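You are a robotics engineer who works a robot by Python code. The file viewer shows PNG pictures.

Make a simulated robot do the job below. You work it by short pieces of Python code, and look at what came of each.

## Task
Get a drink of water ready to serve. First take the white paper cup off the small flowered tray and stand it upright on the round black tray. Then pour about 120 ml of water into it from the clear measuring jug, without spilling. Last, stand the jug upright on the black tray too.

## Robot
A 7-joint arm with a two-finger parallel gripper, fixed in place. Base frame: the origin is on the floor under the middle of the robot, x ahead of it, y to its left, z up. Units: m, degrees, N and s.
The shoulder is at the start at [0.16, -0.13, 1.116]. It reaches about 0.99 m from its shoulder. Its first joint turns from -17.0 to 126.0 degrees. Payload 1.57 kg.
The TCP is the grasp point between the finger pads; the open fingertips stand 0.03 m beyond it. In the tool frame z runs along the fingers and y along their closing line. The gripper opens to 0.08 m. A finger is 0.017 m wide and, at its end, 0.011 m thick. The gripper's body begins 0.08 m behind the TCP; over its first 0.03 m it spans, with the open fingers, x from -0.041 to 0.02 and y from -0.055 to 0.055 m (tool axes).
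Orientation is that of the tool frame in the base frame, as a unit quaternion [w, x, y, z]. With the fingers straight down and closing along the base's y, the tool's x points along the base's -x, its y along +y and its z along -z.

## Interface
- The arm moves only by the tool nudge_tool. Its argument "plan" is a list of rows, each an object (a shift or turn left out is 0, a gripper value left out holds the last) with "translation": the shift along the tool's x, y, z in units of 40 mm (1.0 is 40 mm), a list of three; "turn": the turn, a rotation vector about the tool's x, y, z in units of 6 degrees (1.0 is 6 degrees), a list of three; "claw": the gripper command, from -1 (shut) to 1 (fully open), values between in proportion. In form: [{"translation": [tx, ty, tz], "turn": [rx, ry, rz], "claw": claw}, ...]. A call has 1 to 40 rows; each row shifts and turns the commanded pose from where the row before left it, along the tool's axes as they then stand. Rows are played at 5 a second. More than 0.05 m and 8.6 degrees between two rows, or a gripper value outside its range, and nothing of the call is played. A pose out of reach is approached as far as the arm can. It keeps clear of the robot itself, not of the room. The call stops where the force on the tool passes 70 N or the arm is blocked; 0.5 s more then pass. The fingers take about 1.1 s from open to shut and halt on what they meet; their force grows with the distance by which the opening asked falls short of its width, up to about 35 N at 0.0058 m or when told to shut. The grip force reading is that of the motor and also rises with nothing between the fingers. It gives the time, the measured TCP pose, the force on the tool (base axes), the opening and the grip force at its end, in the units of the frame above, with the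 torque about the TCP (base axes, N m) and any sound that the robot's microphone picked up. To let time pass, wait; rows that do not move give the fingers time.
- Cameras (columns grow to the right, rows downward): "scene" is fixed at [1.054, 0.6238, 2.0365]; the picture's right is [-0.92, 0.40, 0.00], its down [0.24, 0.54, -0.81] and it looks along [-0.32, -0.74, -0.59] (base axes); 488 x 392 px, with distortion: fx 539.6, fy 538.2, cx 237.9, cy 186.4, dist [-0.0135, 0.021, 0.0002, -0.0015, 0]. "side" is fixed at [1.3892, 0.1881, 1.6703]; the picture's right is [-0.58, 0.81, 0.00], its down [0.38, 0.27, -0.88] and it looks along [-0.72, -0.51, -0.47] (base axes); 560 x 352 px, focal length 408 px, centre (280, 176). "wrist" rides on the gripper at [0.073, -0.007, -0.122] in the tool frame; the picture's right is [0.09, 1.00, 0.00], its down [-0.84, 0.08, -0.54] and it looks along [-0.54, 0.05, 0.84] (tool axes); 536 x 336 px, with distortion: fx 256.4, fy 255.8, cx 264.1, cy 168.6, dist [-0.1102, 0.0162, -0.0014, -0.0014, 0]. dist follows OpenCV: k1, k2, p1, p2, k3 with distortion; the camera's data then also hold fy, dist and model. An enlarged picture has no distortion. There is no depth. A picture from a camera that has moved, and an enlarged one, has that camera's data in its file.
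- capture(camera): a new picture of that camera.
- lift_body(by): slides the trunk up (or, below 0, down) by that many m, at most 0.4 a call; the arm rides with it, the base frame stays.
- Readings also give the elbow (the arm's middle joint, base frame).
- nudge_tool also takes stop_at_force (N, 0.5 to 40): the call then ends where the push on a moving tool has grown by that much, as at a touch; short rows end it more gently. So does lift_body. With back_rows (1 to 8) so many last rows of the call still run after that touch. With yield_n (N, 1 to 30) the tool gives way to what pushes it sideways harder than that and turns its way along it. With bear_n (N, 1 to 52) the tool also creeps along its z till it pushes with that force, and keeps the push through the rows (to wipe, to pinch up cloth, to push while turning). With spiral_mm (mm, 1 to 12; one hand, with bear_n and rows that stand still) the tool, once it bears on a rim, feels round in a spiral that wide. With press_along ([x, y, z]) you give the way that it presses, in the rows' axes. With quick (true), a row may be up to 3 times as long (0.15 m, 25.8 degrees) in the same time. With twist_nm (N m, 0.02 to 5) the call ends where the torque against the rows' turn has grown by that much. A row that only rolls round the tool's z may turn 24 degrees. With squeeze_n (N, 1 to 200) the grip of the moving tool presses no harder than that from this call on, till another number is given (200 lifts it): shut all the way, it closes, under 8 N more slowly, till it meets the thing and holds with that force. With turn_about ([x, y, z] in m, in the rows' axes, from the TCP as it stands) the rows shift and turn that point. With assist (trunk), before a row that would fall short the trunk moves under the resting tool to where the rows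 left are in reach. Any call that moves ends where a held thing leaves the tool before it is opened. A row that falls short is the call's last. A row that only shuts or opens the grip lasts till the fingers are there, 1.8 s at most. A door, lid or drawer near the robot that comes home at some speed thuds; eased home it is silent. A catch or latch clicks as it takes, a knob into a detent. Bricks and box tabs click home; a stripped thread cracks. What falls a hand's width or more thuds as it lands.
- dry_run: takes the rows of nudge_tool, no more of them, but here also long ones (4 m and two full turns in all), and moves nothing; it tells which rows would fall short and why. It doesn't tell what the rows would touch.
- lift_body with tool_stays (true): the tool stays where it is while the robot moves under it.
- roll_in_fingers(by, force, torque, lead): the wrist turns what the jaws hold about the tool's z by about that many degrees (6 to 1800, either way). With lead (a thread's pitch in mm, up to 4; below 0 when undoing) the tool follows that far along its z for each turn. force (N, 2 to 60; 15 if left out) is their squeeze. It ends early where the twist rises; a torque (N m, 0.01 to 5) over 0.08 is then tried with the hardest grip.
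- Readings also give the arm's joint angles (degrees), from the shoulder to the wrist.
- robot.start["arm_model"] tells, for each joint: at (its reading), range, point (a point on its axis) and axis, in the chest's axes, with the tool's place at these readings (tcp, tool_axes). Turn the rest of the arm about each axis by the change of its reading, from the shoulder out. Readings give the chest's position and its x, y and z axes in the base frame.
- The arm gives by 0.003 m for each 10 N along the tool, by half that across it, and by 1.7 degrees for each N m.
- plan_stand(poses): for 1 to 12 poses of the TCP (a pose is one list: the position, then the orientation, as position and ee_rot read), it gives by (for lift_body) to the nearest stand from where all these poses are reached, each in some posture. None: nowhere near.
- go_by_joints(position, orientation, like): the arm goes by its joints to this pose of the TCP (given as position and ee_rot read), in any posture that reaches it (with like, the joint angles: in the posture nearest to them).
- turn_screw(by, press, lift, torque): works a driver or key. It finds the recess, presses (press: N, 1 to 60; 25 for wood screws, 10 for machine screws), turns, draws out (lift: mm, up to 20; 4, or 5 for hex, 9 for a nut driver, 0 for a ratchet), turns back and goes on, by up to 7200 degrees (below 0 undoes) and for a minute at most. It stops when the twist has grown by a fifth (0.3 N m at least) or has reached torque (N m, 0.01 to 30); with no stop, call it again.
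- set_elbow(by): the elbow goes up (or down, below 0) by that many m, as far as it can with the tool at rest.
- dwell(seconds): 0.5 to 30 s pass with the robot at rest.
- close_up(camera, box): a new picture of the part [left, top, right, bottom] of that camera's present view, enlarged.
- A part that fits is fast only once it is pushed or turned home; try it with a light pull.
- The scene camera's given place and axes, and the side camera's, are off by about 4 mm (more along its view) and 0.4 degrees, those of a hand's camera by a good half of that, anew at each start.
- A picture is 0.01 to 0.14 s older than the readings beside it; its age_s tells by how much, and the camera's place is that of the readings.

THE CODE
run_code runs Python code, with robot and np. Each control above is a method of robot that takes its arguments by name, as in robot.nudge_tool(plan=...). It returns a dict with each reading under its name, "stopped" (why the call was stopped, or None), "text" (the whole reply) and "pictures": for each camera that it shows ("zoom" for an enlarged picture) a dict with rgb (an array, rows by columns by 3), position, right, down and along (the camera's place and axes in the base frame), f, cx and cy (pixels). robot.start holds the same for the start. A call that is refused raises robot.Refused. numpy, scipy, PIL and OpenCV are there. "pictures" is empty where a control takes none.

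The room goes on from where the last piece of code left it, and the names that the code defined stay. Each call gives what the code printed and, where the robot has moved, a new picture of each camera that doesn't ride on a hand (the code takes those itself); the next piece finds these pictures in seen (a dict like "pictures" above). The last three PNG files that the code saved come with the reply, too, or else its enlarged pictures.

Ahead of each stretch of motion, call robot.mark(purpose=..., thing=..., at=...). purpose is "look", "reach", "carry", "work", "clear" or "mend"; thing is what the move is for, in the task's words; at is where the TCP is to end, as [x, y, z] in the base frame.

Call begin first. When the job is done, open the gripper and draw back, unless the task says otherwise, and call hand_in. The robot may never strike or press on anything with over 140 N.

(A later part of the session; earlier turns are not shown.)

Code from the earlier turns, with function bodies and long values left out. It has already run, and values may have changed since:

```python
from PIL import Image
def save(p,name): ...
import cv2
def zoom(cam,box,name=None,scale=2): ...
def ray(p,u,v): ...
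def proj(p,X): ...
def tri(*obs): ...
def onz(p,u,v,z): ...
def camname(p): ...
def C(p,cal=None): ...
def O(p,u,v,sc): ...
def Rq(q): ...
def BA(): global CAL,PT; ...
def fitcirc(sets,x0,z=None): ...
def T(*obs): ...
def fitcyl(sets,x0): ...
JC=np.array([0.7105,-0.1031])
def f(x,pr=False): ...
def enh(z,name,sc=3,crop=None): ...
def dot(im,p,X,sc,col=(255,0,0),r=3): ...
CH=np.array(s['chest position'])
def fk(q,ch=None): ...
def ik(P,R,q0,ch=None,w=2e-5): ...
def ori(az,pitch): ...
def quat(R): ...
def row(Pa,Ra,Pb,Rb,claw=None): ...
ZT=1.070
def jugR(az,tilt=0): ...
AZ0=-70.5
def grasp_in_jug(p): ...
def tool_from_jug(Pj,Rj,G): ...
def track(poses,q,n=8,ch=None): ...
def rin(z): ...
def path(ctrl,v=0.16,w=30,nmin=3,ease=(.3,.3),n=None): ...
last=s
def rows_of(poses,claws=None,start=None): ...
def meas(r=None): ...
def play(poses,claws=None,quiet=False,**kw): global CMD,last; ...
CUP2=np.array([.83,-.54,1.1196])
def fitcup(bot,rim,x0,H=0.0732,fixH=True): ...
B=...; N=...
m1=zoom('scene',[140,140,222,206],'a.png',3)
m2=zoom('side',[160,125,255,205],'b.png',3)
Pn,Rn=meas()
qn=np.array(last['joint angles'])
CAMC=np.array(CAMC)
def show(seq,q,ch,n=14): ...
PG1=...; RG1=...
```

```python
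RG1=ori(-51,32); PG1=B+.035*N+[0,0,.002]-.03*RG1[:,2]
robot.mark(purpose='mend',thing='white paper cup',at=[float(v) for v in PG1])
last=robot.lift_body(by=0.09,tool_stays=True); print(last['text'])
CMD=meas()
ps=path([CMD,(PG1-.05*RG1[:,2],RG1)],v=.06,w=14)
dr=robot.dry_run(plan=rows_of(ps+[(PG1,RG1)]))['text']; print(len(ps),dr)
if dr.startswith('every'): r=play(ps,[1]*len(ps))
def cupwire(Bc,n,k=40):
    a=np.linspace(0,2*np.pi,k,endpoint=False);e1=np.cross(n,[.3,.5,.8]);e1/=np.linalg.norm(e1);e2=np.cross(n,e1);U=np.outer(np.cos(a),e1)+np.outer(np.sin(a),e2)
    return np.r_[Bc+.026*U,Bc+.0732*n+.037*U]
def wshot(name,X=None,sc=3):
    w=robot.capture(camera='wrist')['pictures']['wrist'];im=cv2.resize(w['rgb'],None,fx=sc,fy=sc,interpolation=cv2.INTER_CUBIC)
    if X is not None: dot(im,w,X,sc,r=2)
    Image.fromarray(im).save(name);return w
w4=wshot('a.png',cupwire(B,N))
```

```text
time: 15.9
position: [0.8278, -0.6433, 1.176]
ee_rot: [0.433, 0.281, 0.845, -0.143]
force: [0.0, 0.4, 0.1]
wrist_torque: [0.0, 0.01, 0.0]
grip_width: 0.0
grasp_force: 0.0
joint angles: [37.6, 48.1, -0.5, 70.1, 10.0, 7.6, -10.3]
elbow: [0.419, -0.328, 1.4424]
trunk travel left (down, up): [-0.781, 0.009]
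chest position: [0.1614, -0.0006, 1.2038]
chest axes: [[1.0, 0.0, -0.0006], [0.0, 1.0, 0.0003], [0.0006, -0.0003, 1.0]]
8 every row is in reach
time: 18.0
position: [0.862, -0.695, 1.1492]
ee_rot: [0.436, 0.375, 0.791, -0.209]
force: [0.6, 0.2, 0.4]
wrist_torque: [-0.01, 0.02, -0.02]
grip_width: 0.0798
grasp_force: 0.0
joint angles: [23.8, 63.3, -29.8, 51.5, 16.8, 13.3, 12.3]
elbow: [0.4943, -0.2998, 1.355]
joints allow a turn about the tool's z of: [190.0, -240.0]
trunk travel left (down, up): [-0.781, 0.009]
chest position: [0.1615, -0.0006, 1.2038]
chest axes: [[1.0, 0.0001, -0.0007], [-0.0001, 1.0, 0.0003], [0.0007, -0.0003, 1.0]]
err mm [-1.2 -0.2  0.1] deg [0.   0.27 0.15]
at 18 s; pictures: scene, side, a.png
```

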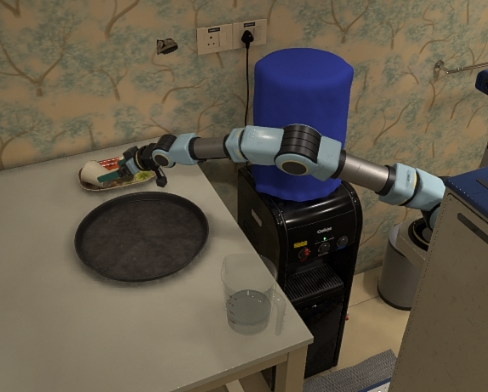

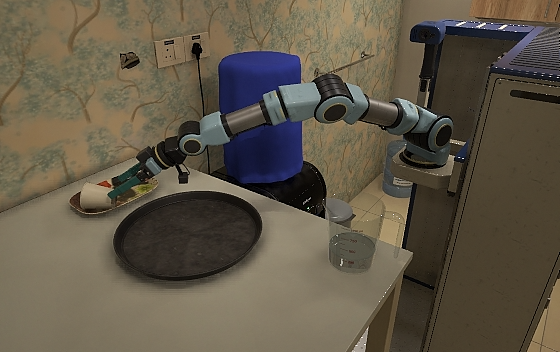

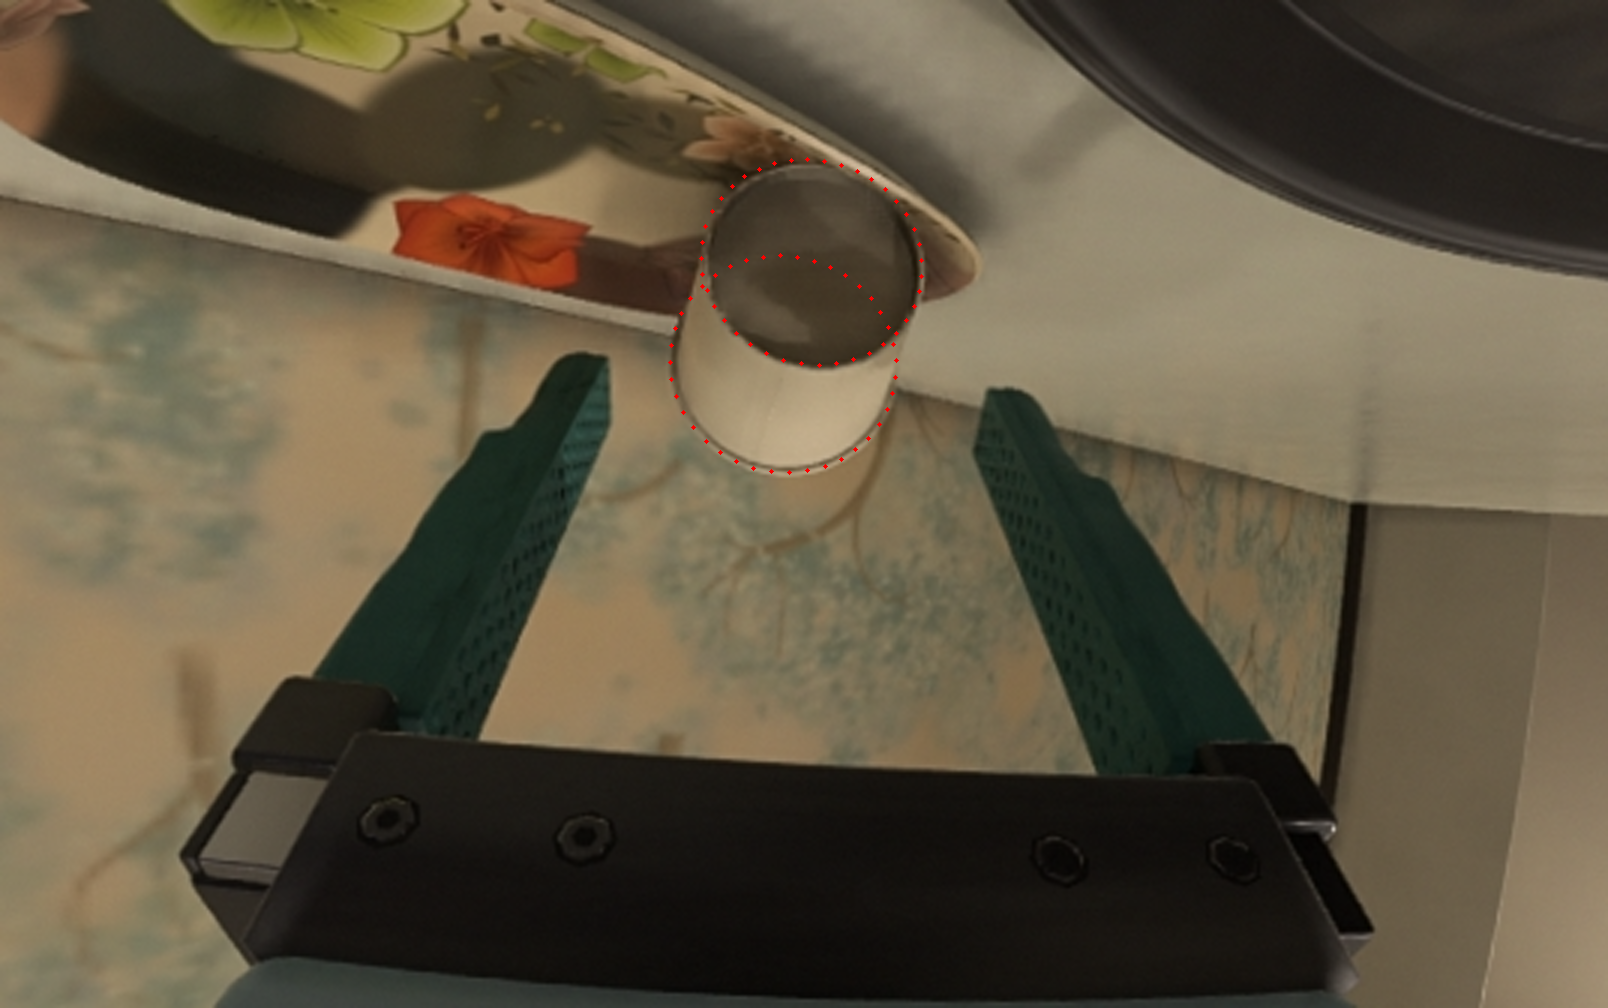

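```python
PG1=PG1+[0,0,.0005]+.002*N
robot.mark(purpose='mend',thing='white paper cup',at=[float(v) for v in PG1])
r=play(path([CMD,(PG1,RG1)],v=.06))
if np.linalg.norm(meas()[0]-PG1)<.003 and not r['stopped']:
    w5=wshot('a.png',None,2)
    r=play([CMD],[0.3],squeeze_n=6)
    w6=wshot('b.png',None,2)
    l2=zoom('side',[65,160,175,228],'c.png',2)
    w7=robot.capture(camera='wrist')['pictures']['wrist']
    def shift(a,b,box):
        g=lambda p: cv2.cvtColor(p['rgb'],cv2.COLOR_RGB2GRAY)[box[1]:box[3],box[0]:box[2]].astype(np.float32)
        return cv2.phaseCorrelate(g(a),g(b))
    print(shift(w6,w7,(235,20,320,80)))
```

```text
time: 19.7
position: [0.891, -0.7292, 1.124]
ee_rot: [0.436, 0.375, 0.791, -0.209]
force: [0.0, 1.1, 0.9]
wrist_torque: [0.01, 0.01, 0.02]
grip_width: 0.0798
grasp_force: 0.0
joint angles: [30.2, 77.1, -32.9, 24.6, 16.9, 25.2, 17.9]
elbow: [0.4974, -0.3494, 1.2608]
joints allow a turn about the tool's z of: [160.0, -210.0]
trunk travel left (down, up): [-0.781, 0.009]
chest position: [0.1615, -0.0007, 1.2038]
chest axes: [[1.0, 0.0001, -0.0007], [-0.0001, 1.0, 0.0004], [0.0007, -0.0004, 1.0]]
err mm [-0.1  0.1  0.5] deg [0.   0.27 0.15]
time: 21.9
position: [0.8893, -0.7298, 1.1237]
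ee_rot: [0.438, 0.375, 0.79, -0.208]
force: [0.9, 0.7, 0.7]
mean force: [0.09, -0.15, 0.29]
wrist_torque: [-0.01, -0.02, 0.03]
grip_width: 0.056
grasp_force: 5.2
joint angles: [30.2, 77.0, -32.6, 25.0, 16.9, 24.8, 17.6]
elbow: [0.4954, -0.3512, 1.2613]
joints allow a turn about the tool's z of: [160.0, -210.0]
trunk travel left (down, up): [-0.781, 0.009]
chest position: [0.1615, -0.0007, 1.2038]
chest axes: [[1.0, 0.0, -0.0007], [0.0, 1.0, 0.0004], [0.0007, -0.0004, 1.0]]
err mm [-1.8 -0.5  0.2] deg [-0.02 -0.    0.21]
((-0.023060793916293676, 0.013714620699889934), 1.0005534708941424)
at 22 s; pictures: scene, side, a.png, b.png, c.png
```

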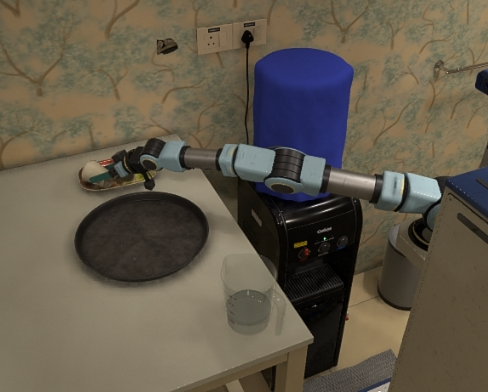

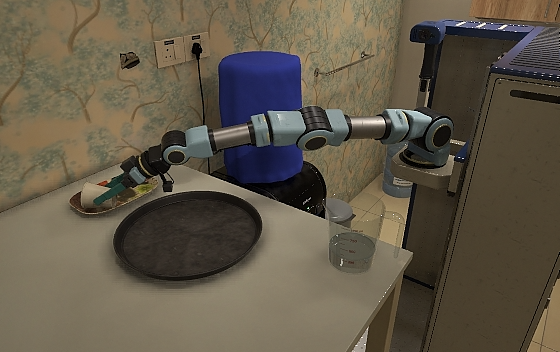

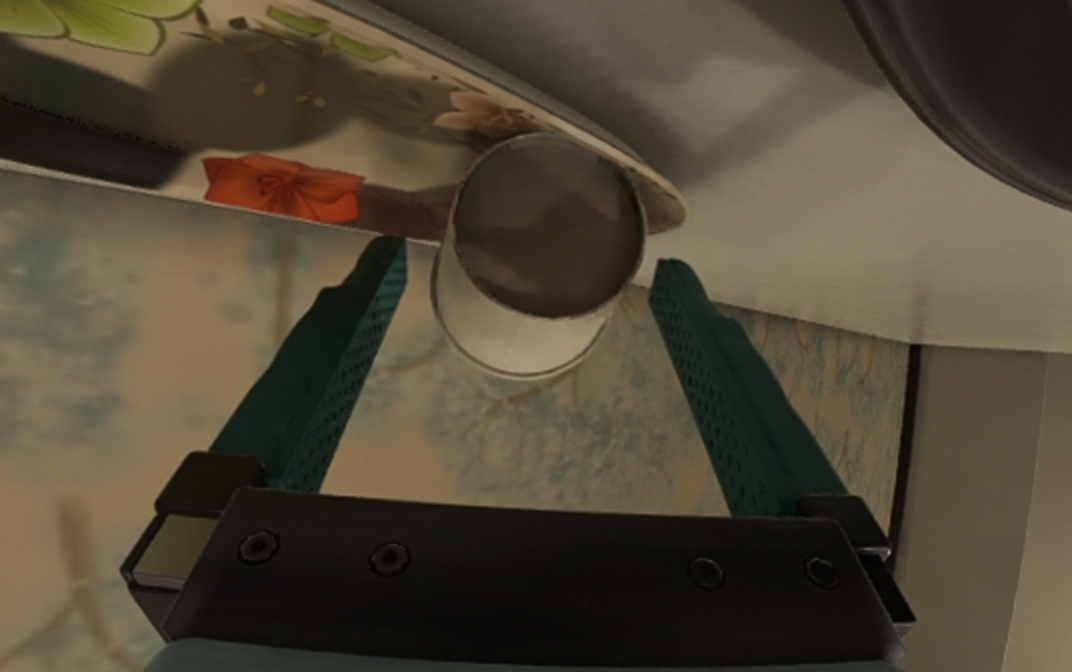

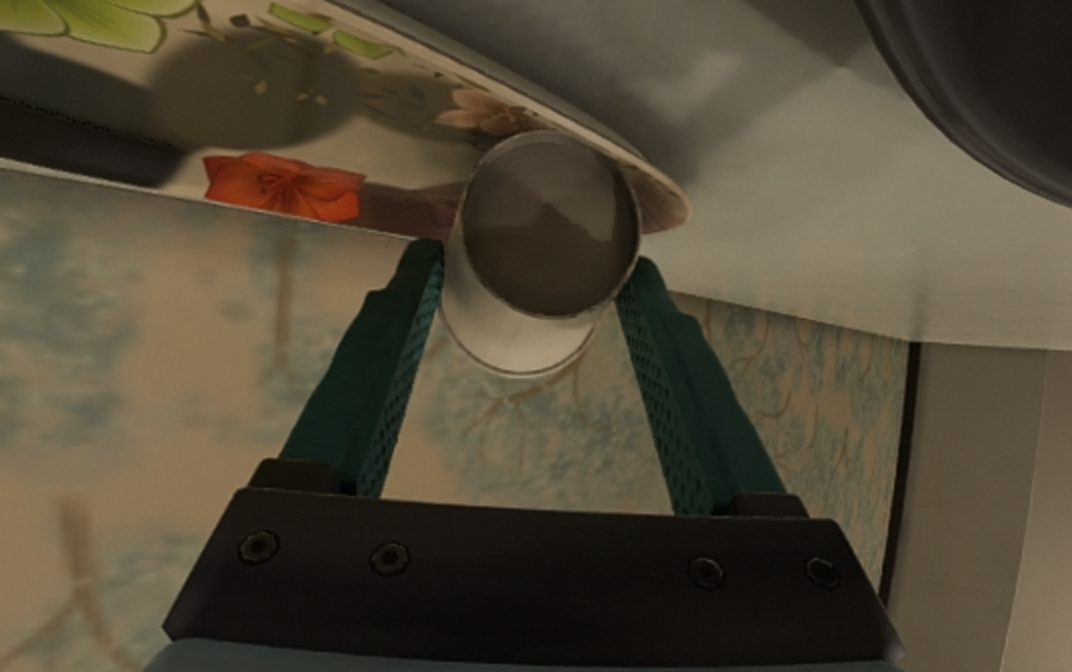

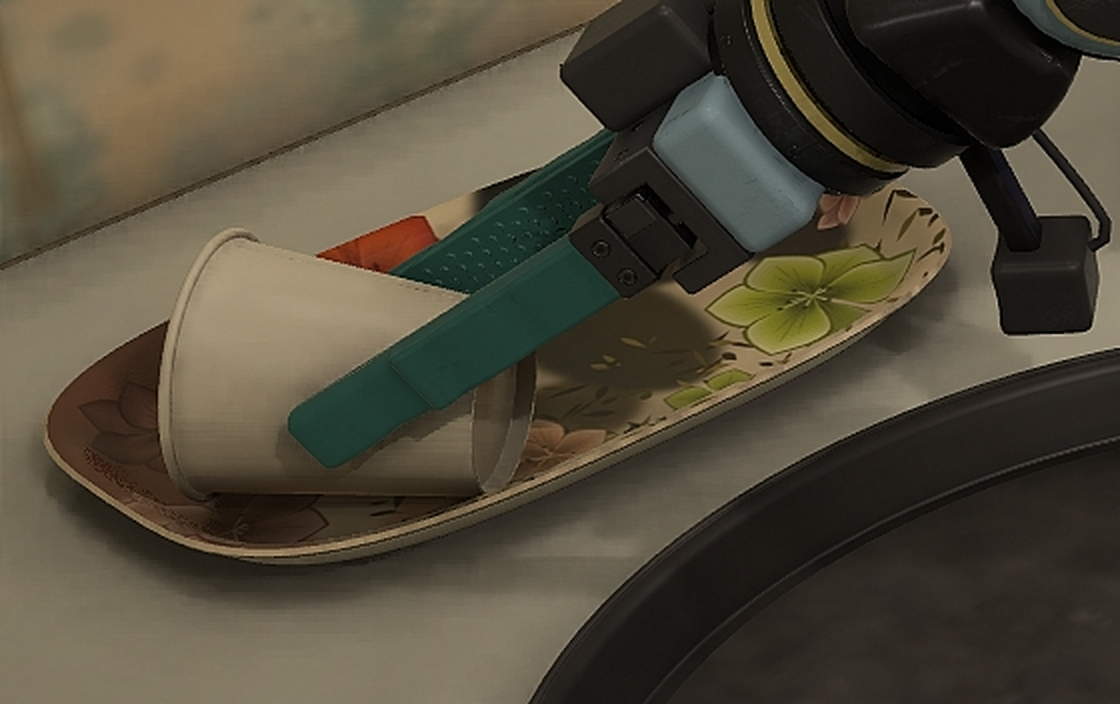

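```python
def ecc(a,b,box):
    g=lambda p: cv2.GaussianBlur(cv2.cvtColor(p['rgb'],cv2.COLOR_RGB2GRAY).astype(np.float32),(0,0),.8)[box[1]:box[3],box[0]:box[2]]
    return cv2.findTransformECC(g(a),g(b),np.eye(2,3,dtype=np.float32),cv2.MOTION_AFFINE)
w8=robot.capture(camera='wrist')['pictures']['wrist']; print(ecc(w6,w8,(228,100,325,192)))
hd=np.array([np.cos(np.radians(-51)),np.sin(np.radians(-51)),0])
LAZ=5; tipL=np.array([.754,-.422,1.108]); RL=ori(LAZ,32); PL=tipL-.03*RL[:,2]
robot.mark(purpose='mend',thing='white paper cup',at=[float(v) for v in PL])
r=play(path([CMD,(PG1+[-.004,0,.02],RG1)],v=.04))
w9=wshot('a.png',None,2)
l2=zoom('side',[65,160,175,228],'b.png',2)
```

```text
(0.9999679580312577, array([[ 0.9997,  0.0003,  0.    ],
       [-0.0003,  0.9999,  0.0289]], dtype=float32))
time: 23.2
position: [0.8871, -0.73, 1.1445]
ee_rot: [0.436, 0.376, 0.79, -0.21]
force: [0.9, -0.4, 0.0]
wrist_torque: [0.03, -0.02, 0.02]
grip_width: 0.0529
grasp_force: 3.7
joint angles: [30.2, 74.8, -31.9, 26.3, 16.9, 25.6, 16.4]
elbow: [0.4943, -0.3484, 1.2786]
joints allow a turn about the tool's z of: [170.0, -210.0]
trunk travel left (down, up): [-0.781, 0.009]
chest position: [0.1615, -0.0006, 1.2038]
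chest axes: [[1.0, 0.0, -0.0007], [0.0, 1.0, 0.0004], [0.0007, -0.0004, 1.0]]
err mm [ 0.  -0.7  1. ] deg [-0.06  0.24 -0.03]
at 23 s; pictures: scene, side, a.png, b.png
```

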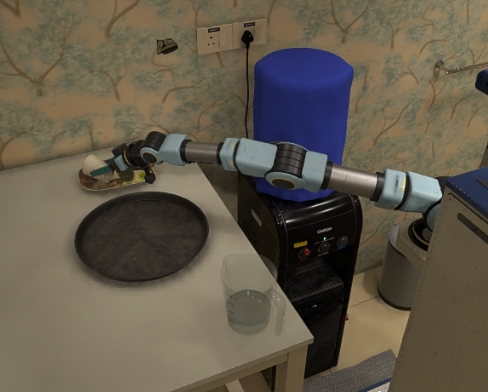

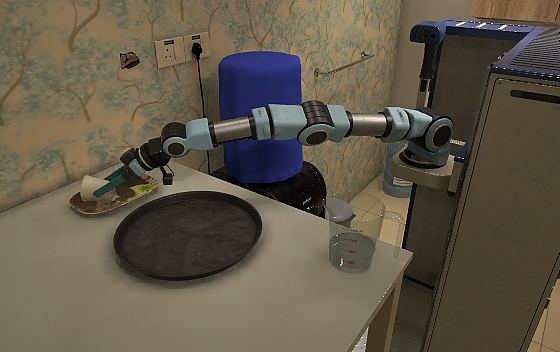

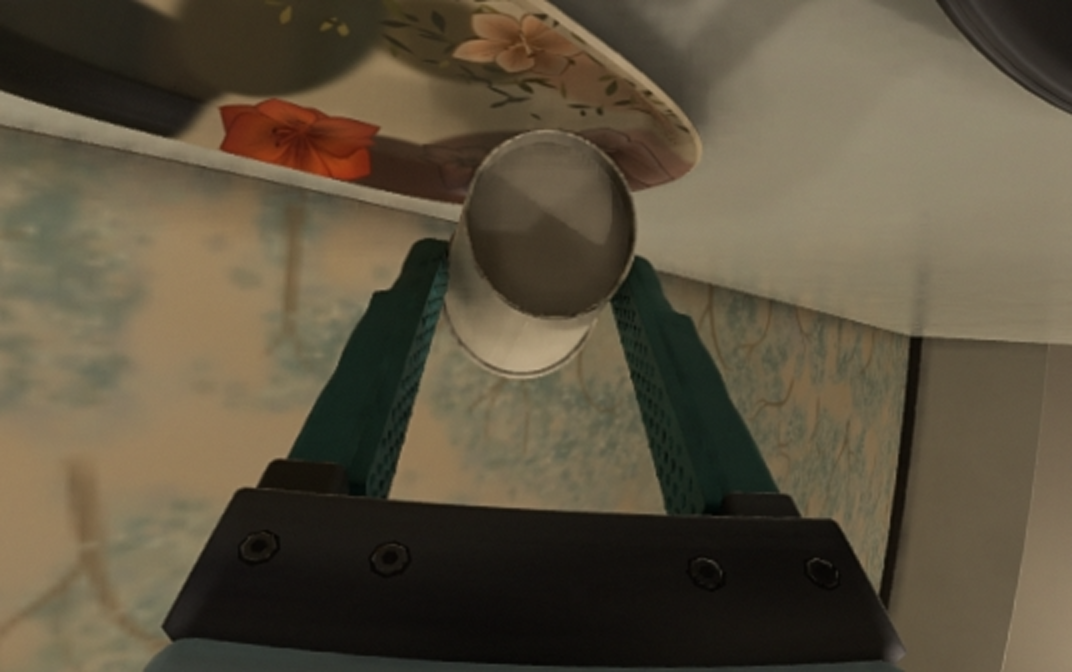

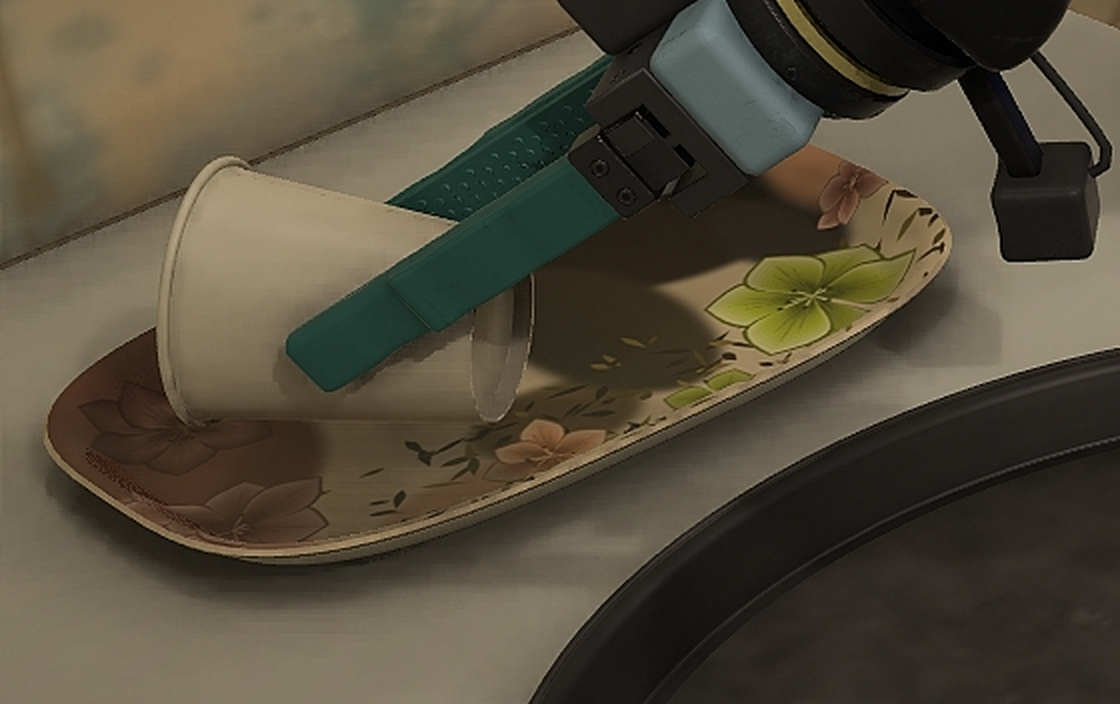

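```python
print(robot.capture(camera='wrist')['text'])
ps=path([CMD,(PG1+[-.025,.04,.045],ori(-45,32)),(PL+[.003,-.006,.045],ori(LAZ-3,32)),(PL+[0,0,.003],RL)],v=.14,w=30,ease=(.25,.35))
dr=robot.dry_run(plan=rows_of(ps))['text']; print(len(ps),dr)
for P,R in ps: print(P.round(3),end=' ')
if dr.startswith('every'):
    robot.mark(purpose='mend',thing='white paper cup',at=[float(v) for v in PL])
    r=play(ps)
w10=wshot('a.png',None,2)
l1=zoom('scene',[145,170,227,250],'b.png',2)
l2=zoom('side',[180,175,275,245],'c.png',2)
```

```text
taken
17 every row is in reach
[ 0.885 -0.725  1.146] [ 0.879 -0.713  1.151] [ 0.869 -0.695  1.157] [ 0.857 -0.672  1.161] [ 0.845 -0.648  1.165] [ 0.832 -0.624  1.167] [ 0.82  -0.6    1.168] [ 0.807 -0.576  1.169] [ 0.795 -0.552  1.169] [ 0.782 -0.528  1.168] [ 0.77  -0.504  1.166] [ 0.758 -0.48   1.163] [ 0.746 -0.458  1.157] [ 0.737 -0.441  1.149] [ 0.731 -0.429  1.139] [ 0.729 -0.425  1.13 ] [ 0.729 -0.424  1.127] time: 26.9
position: [0.7286, -0.4267, 1.1276]
ee_rot: [0.483, -0.04, 0.874, 0.019]
force: [0.0, 0.3, 0.0]
wrist_torque: [0.02, -0.03, -0.05]
grip_width: 0.053
grasp_force: 3.1
joint angles: [83.1, 51.6, 61.2, 111.9, -22.2, -4.3, -34.1]
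elbow: [0.2309, -0.4517, 1.4383]
joints allow a turn about the tool's z of: [340.0, -210.0]
trunk travel left (down, up): [-0.781, 0.009]
chest position: [0.1612, -0.0007, 1.2039]
chest axes: [[1.0, 0.0, -0.0004], [0.0, 1.0, 0.0004], [0.0004, -0.0004, 1.0]]
err mm [-0.1 -2.5  0.7] deg [-0.32  0.13  0.07]
at 27 s; pictures: scene, side, a.png, b.png, c.png
```

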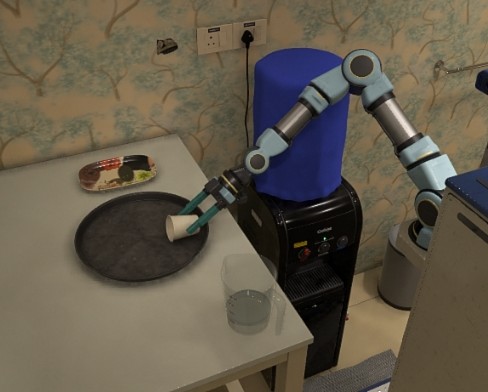

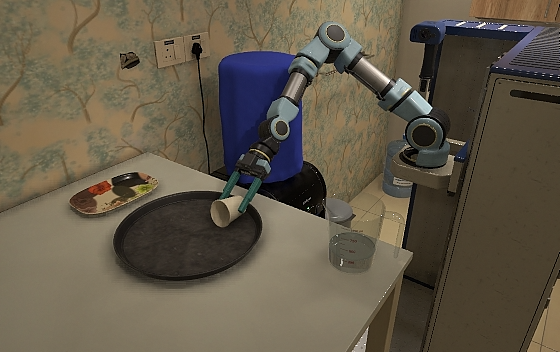

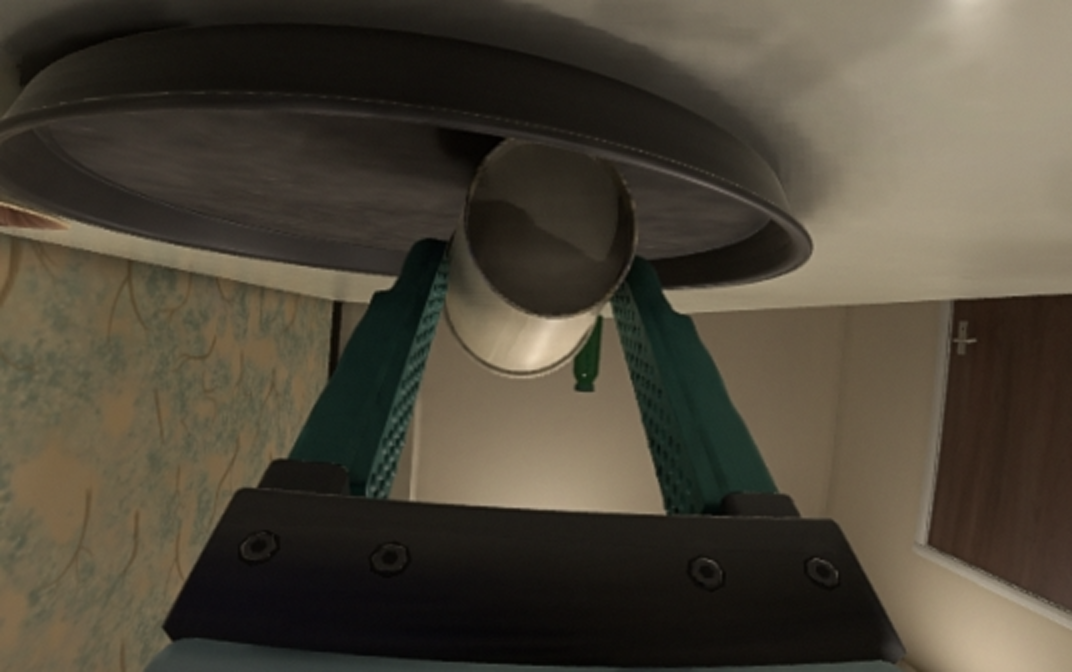

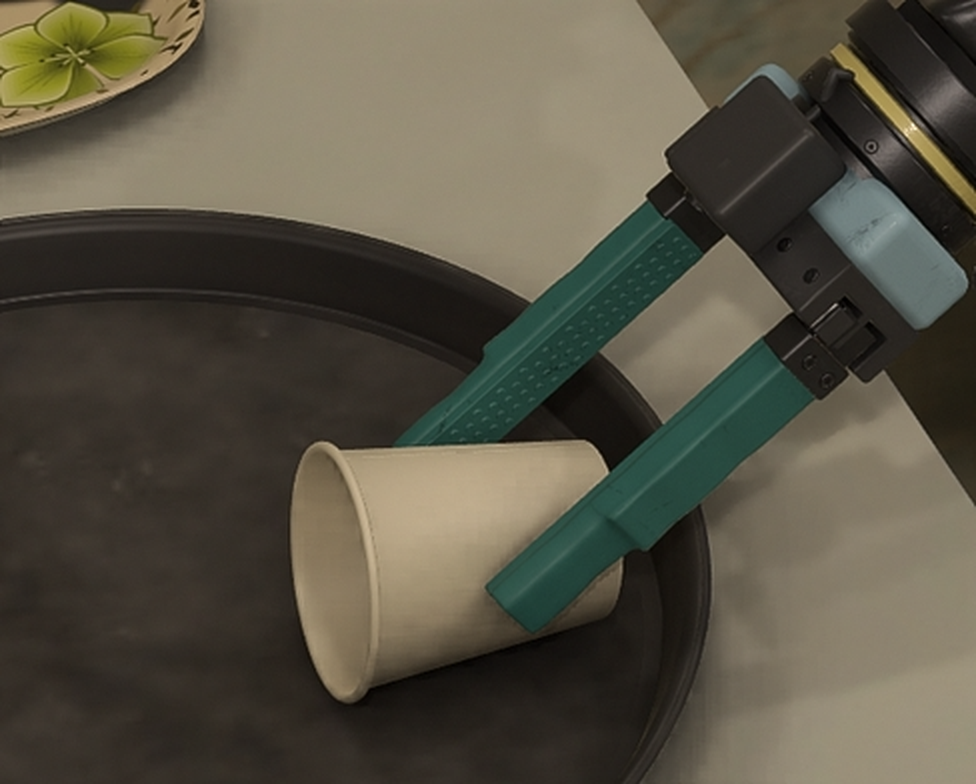

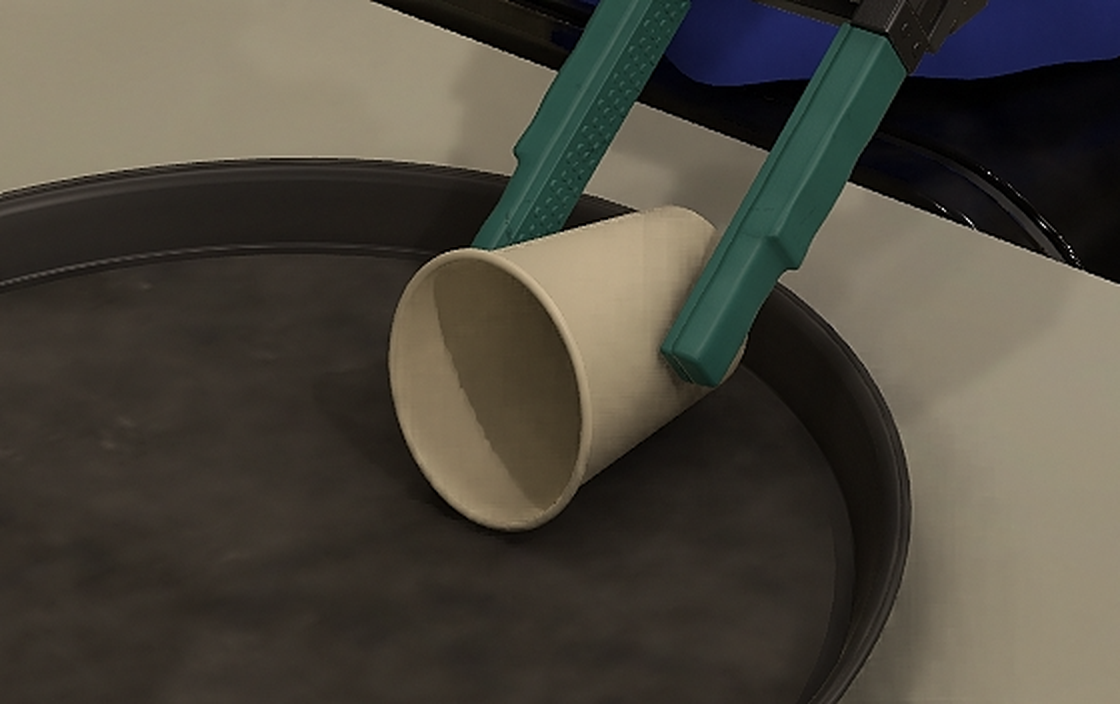

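```python
robot.mark(purpose='mend',thing='white paper cup',at=[float(v) for v in PL])
r=play([(PL+[0,0,.001],RL),(PL,RL),(PL,RL)],[.3,.3,1])
w11=wshot('a.png',None,3)
l1=zoom('scene',[145,190,227,256],'b.png',3)
l2=zoom('side',[180,180,275,240],'c.png',3)
```

```text
time: 28.0
position: [0.7282, -0.425, 1.1245]
ee_rot: [0.483, -0.041, 0.874, 0.019]
force: [0.3, -0.3, 0.1]
wrist_torque: [-0.01, 0.01, 0.01]
grip_width: 0.0797
grasp_force: 0.1
joint angles: [82.9, 51.8, 60.8, 112.0, -22.3, -4.6, -34.2]
elbow: [0.2341, -0.4505, 1.438]
joints allow a turn about the tool's z of: [340.0, -210.0]
trunk travel left (down, up): [-0.781, 0.009]
chest position: [0.1612, -0.0007, 1.2039]
chest axes: [[1.0, 0.0, -0.0004], [0.0, 1.0, 0.0004], [0.0004, -0.0004, 1.0]]
err mm [-0.5 -0.8  0.6] deg [-0.38  0.13  0.17]
at 28 s; pictures: scene, side, a.png, b.png, c.png
```

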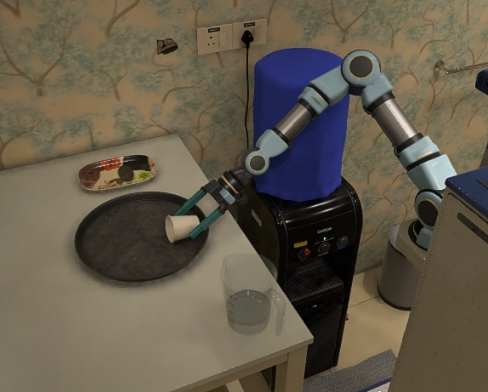

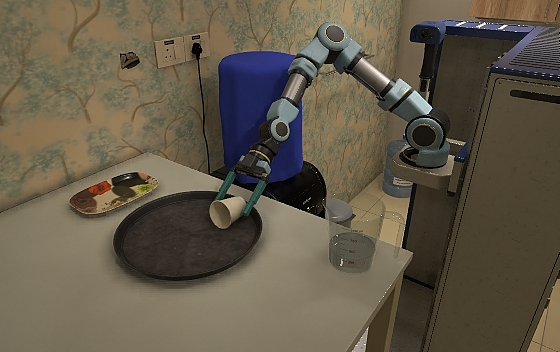

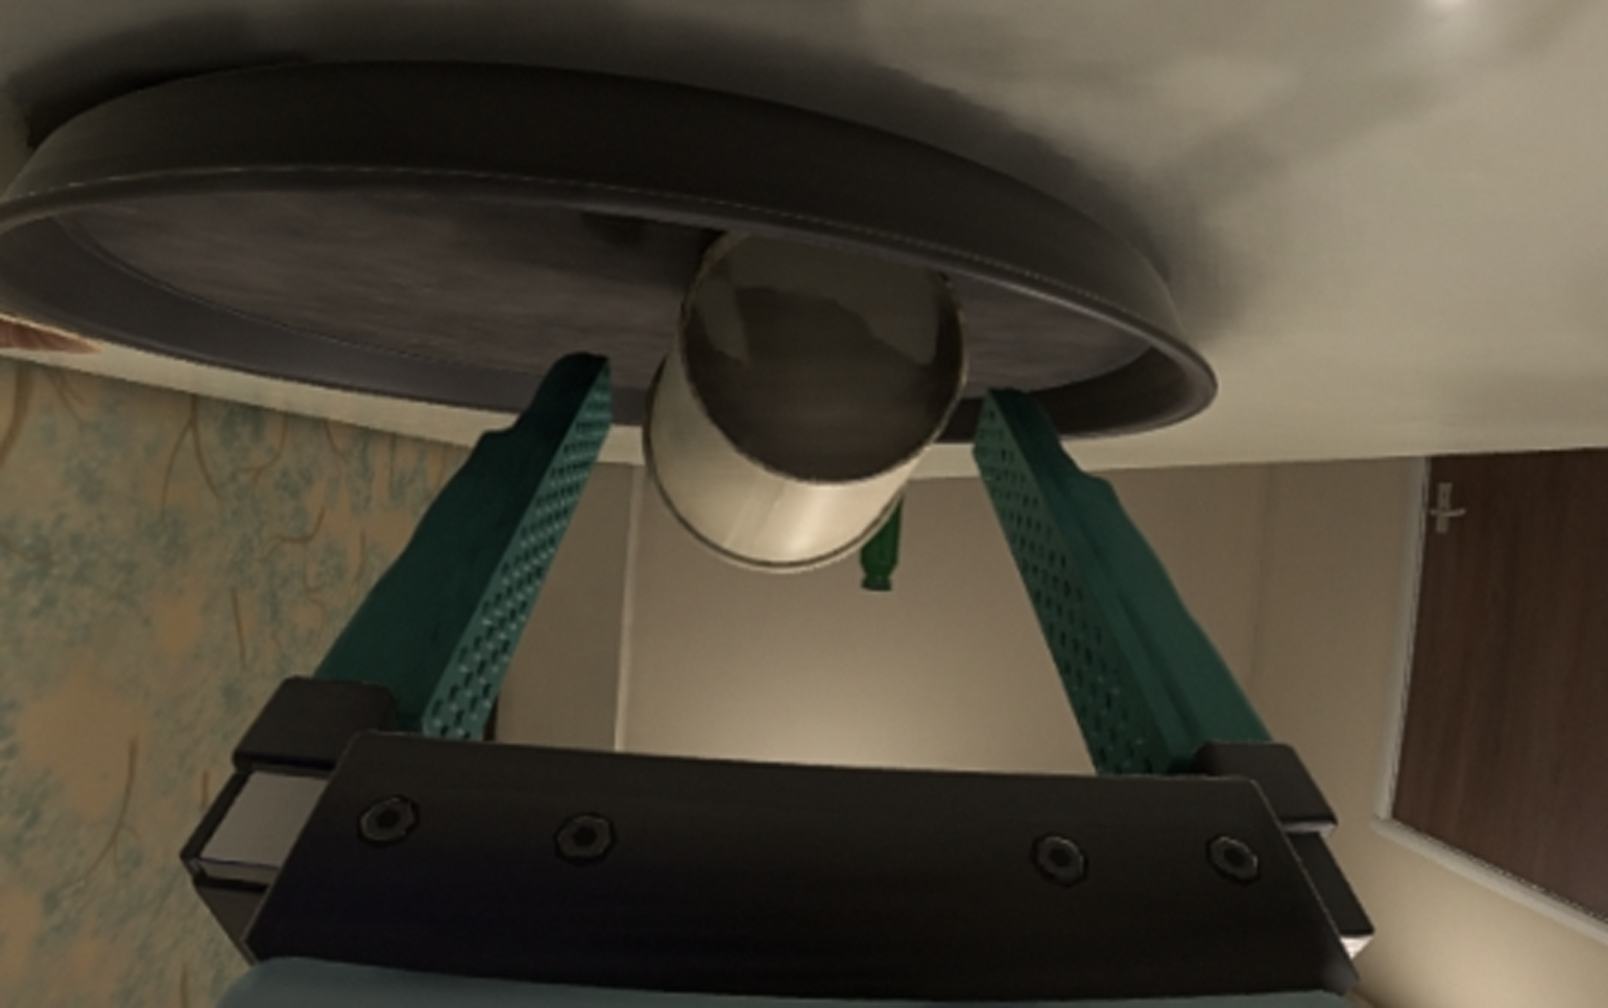

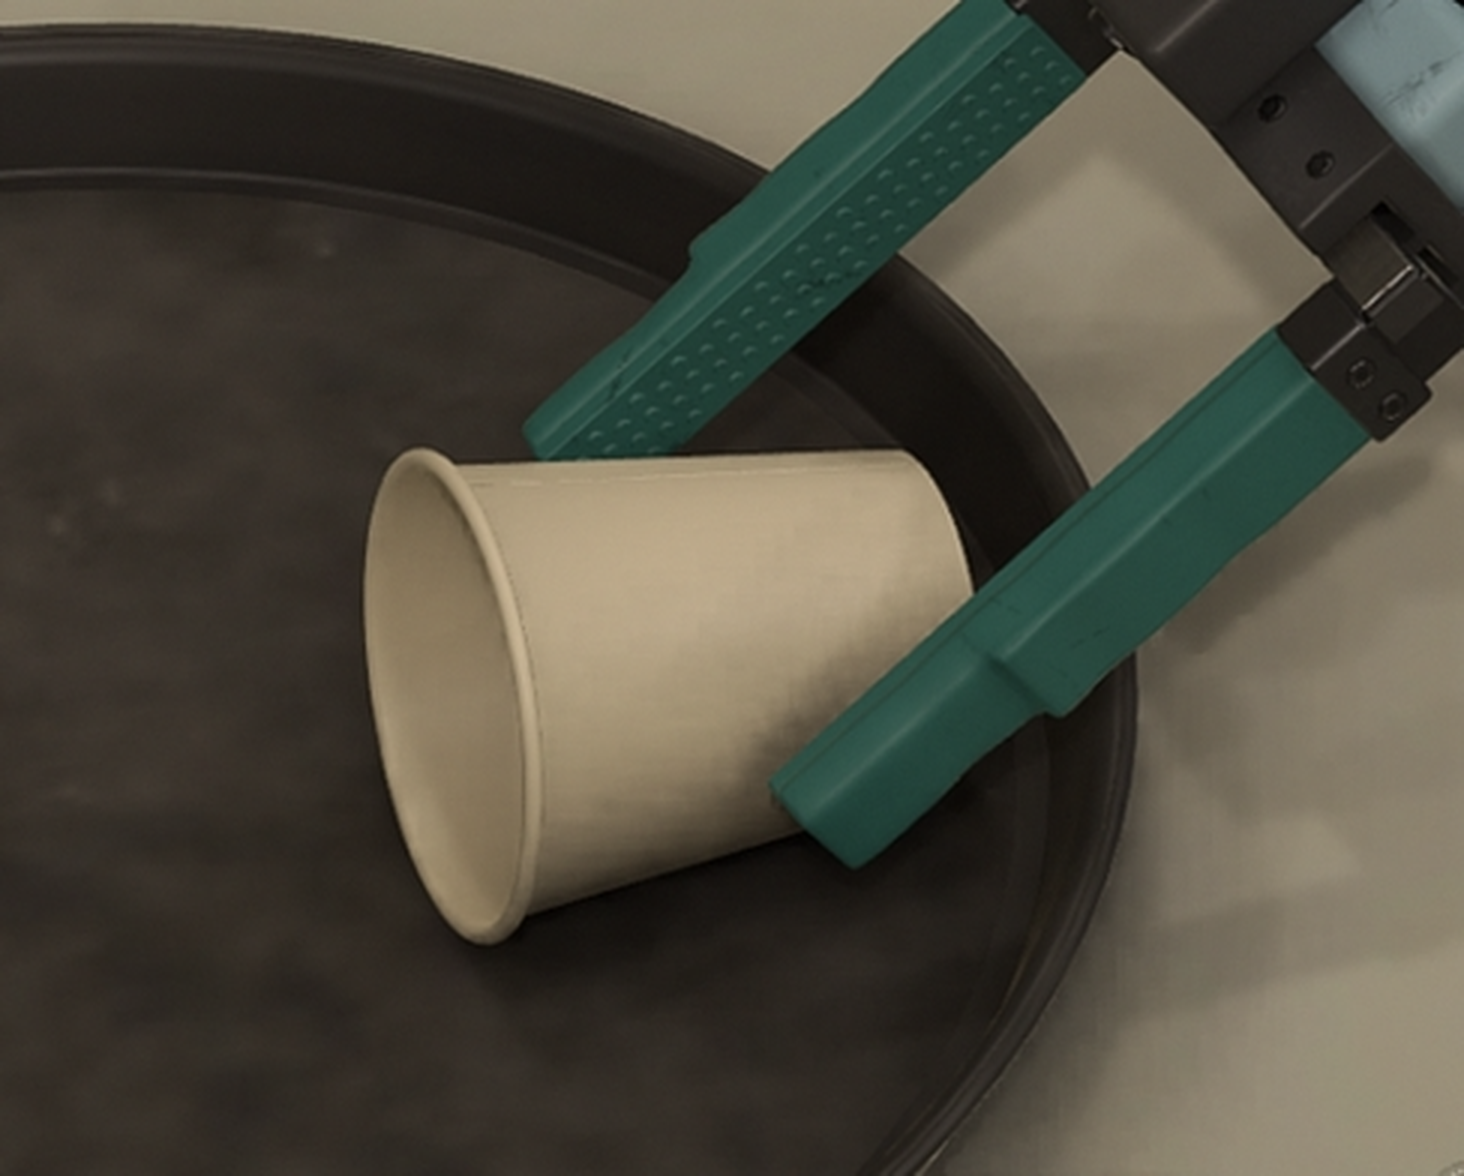

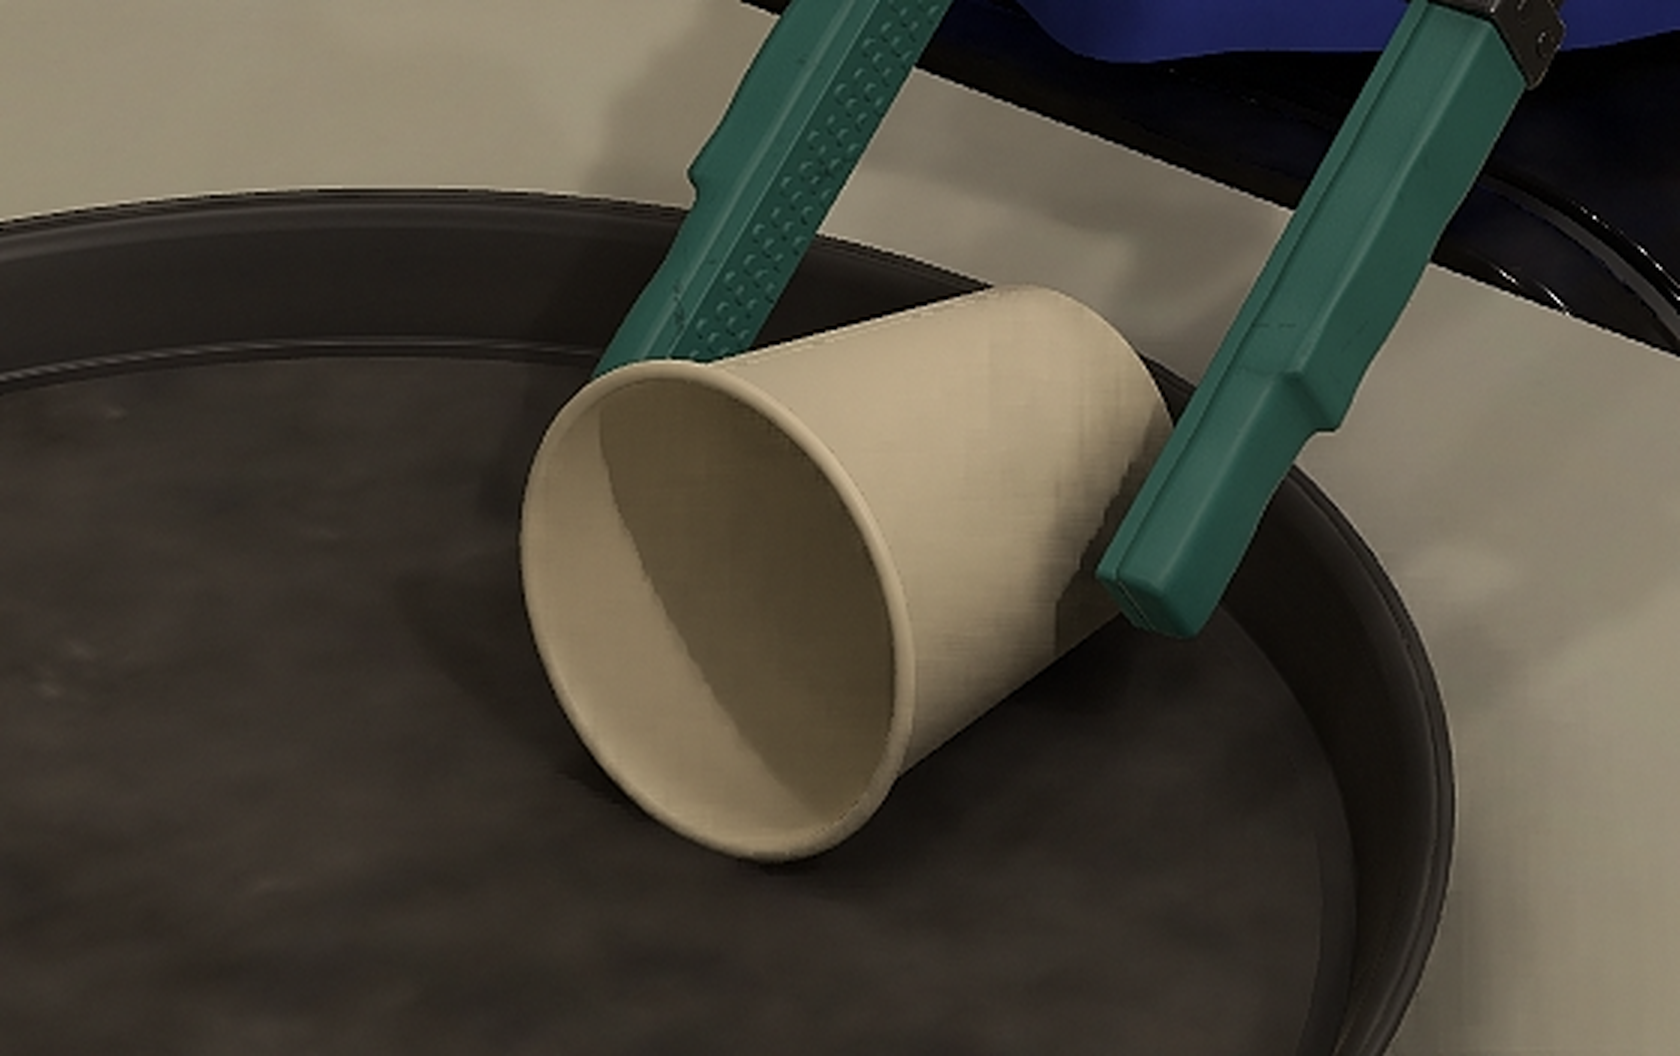

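```python
B2,N2=fitcup([(l1,3,[(905,452),(940,490),(968,570)]),(l2,3,[(1030,286),(1100,316),(1160,395)]),(w11,3,[(680,335),(710,420),(770,471),(830,483),(900,464),(950,412),(966,350)])],
[(l1,3,[(420,447),(380,490),(363,610),(385,770),(435,905),(485,945),(530,900),(541,780),(520,610),(470,485)]),(l2,3,[(670,359),(570,397),(520,550),(560,710),(660,828),(770,862),(870,820),(916,680),(870,510),(780,400)]),(w11,3,[(643,430),(680,525),(780,573),(860,547)])],[.718,-.425,1.1,.98,.05,.16])
LAZ2=np.degrees(np.arctan2(N2[1],N2[0]))
R2=ori(LAZ2,112); X2=B2+.038*N2; P2=X2-.009*R2[:,2]
print(P2,'tip low',(P2+.03*R2[:,2])[2]-.0085*abs(R2[2,0]))
Pn,Rn=meas(); CMD=meas(); tip0=Pn+.03*Rn[:,2]; tip1=P2+.03*R2[:,2]
ps=[(P-.03*R[:,2],R) for P,R in path([(tip0,Rn),(tip1,R2)],w=30)]
print(len(ps),robot.dry_run(plan=rows_of(ps))['text'])
qn=np.array(last['joint angles']);ch=np.array(last['chest position'])
for faz in (0,-30):
    Rf=ori(faz,31);CUP2=np.array([.84,-.54,1.0745]);Pf=CUP2+[0,0,.038]-.009*Rf[:,2]
    show([CMD]+ps[3::4]+[ps[-1],(P2+[0.0,-.005,.022],ori(LAZ2,85)),(Pf+[0,0,.02],Rf),(Pf,Rf),(Pf-.08*Rf[:,2],Rf)],qn,ch)
    cc=Pf+CAMC@Rf.T; print(cc,np.hypot(cc[:,0]-.853,cc[:,1]+.463))
```

```text
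bottom [ 0.7171 -0.4231  1.1002] axis [0.9872 0.0134 0.1586] az 0.8 el 9.1 top [ 0.7893 -0.4221  1.1118] rms 0.00058
[ 0.7579 -0.4225  1.1146] tip low 1.0835694438081218
18 every row is in reach
   [ 0.731 -0.425  1.126] [ 75.  44.  53. 107. -18.   8. -29.] 0.0 elb [ 0.27 -0.41  1.48] wr [ 0.57 -0.44  1.28]
   [ 0.739 -0.424  1.127] [ 58.  41.  40.  91. -20.  36. -19.] 0.0 elb [ 0.33 -0.36  1.49] wr [ 0.65 -0.43  1.33]
   [ 0.748 -0.423  1.123] [ 43.  49.  31.  69. -24.  68. -14.] 0.0 elb [ 0.41 -0.34  1.45] wr [ 0.75 -0.43  1.35]
   [ 0.757 -0.423  1.116] [ 32.  63.  26.  41. -28.  98. -16.] 0.0 elb [ 0.49 -0.31  1.36] wr [ 0.83 -0.42  1.33]
   [ 0.758 -0.422  1.115] [ 30.  66.  24.  34. -29. 104. -17.] 0.0 elb [ 0.5  -0.31  1.33] wr [ 0.84 -0.42  1.32]
   [ 0.758 -0.427  1.137] [ 44.  47.  32.  70. -23.  64. -13.] 0.0 elb [ 0.4  -0.34  1.45] wr [ 0.74 -0.43  1.36]
   [ 0.832 -0.54   1.137] [ 72.  63.  58.  80. -21.  10. -37.] 0.0 elb [ 0.31 -0.47  1.37] wr [ 0.64 -0.54  1.25]
   [ 0.832 -0.54   1.117] [ 72.  64.  58.  81. -22.   9. -37.] 0.0 elb [ 0.31 -0.47  1.36] wr [ 0.64 -0.54  1.23]
   [ 0.764 -0.54   1.158] [ 83.  58.  63.  92. -21.   8. -37.] 0.0 elb [ 0.24 -0.48  1.4 ] wr [ 0.57 -0.54  1.27]
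[[ 0.6908 -0.5404  1.1044]
 [ 0.6678 -0.542   1.1035]] [0.1797 0.2013]
   [ 0.731 -0.425  1.126] [ 75.  44.  53. 107. -18.   8. -29.] 0.0 elb [ 0.27 -0.41  1.48] wr [ 0.57 -0.44  1.28]
   [ 0.739 -0.424  1.127] [ 58.  41.  40.  91. -20.  36. -19.] 0.0 elb [ 0.33 -0.36  1.49] wr [ 0.65 -0.43  1.33]
   [ 0.748 -0.423  1.123] [ 43.  49.  31.  69. -24.  68. -14.] 0.0 elb [ 0.41 -0.34  1.45] wr [ 0.75 -0.43  1.35]
   [ 0.757 -0.423  1.116] [ 32.  63.  26.  41. -28.  98. -16.] 0.0 elb [ 0.49 -0.31  1.36] wr [ 0.83 -0.42  1.33]
   [ 0.758 -0.422  1.115] [ 30.  66.  24.  34. -29. 104. -17.] 0.0 elb [ 0.5  -0.31  1.33] wr [ 0.84 -0.42  1.32]
   [ 0.758 -0.427  1.137] [ 44.  47.  32.  70. -23.  64. -13.] 0.0 elb [ 0.4  -0.34  1.45] wr [ 0.74 -0.43  1.36]
   [ 0.833 -0.536  1.137] [ 28.  44.  -5.  90. -14. -13.  16.] 0.0 elb [ 0.43 -0.28  1.47] wr [ 0.67 -0.44  1.25]
   [ 0.833 -0.536  1.117] [ 28.  45.  -6.  90. -13. -15.  15.] 0.0 elb [ 0.44 -0.28  1.46] wr [ 0.67 -0.44  1.23]
   [ 0.774 -0.502  1.158] [ 26.  34.  -7. 104. -13. -18.  14.] 0.0 elb [ 0.39 -0.25  1.52] wr [ 0.61 -0.41  1.27]
[[ 0.7106 -0.4657  1.1044]
 [ 0.6899 -0.4556  1.1035]] [0.1425 0.1633]
at 28 s; pictures: scene, side
```

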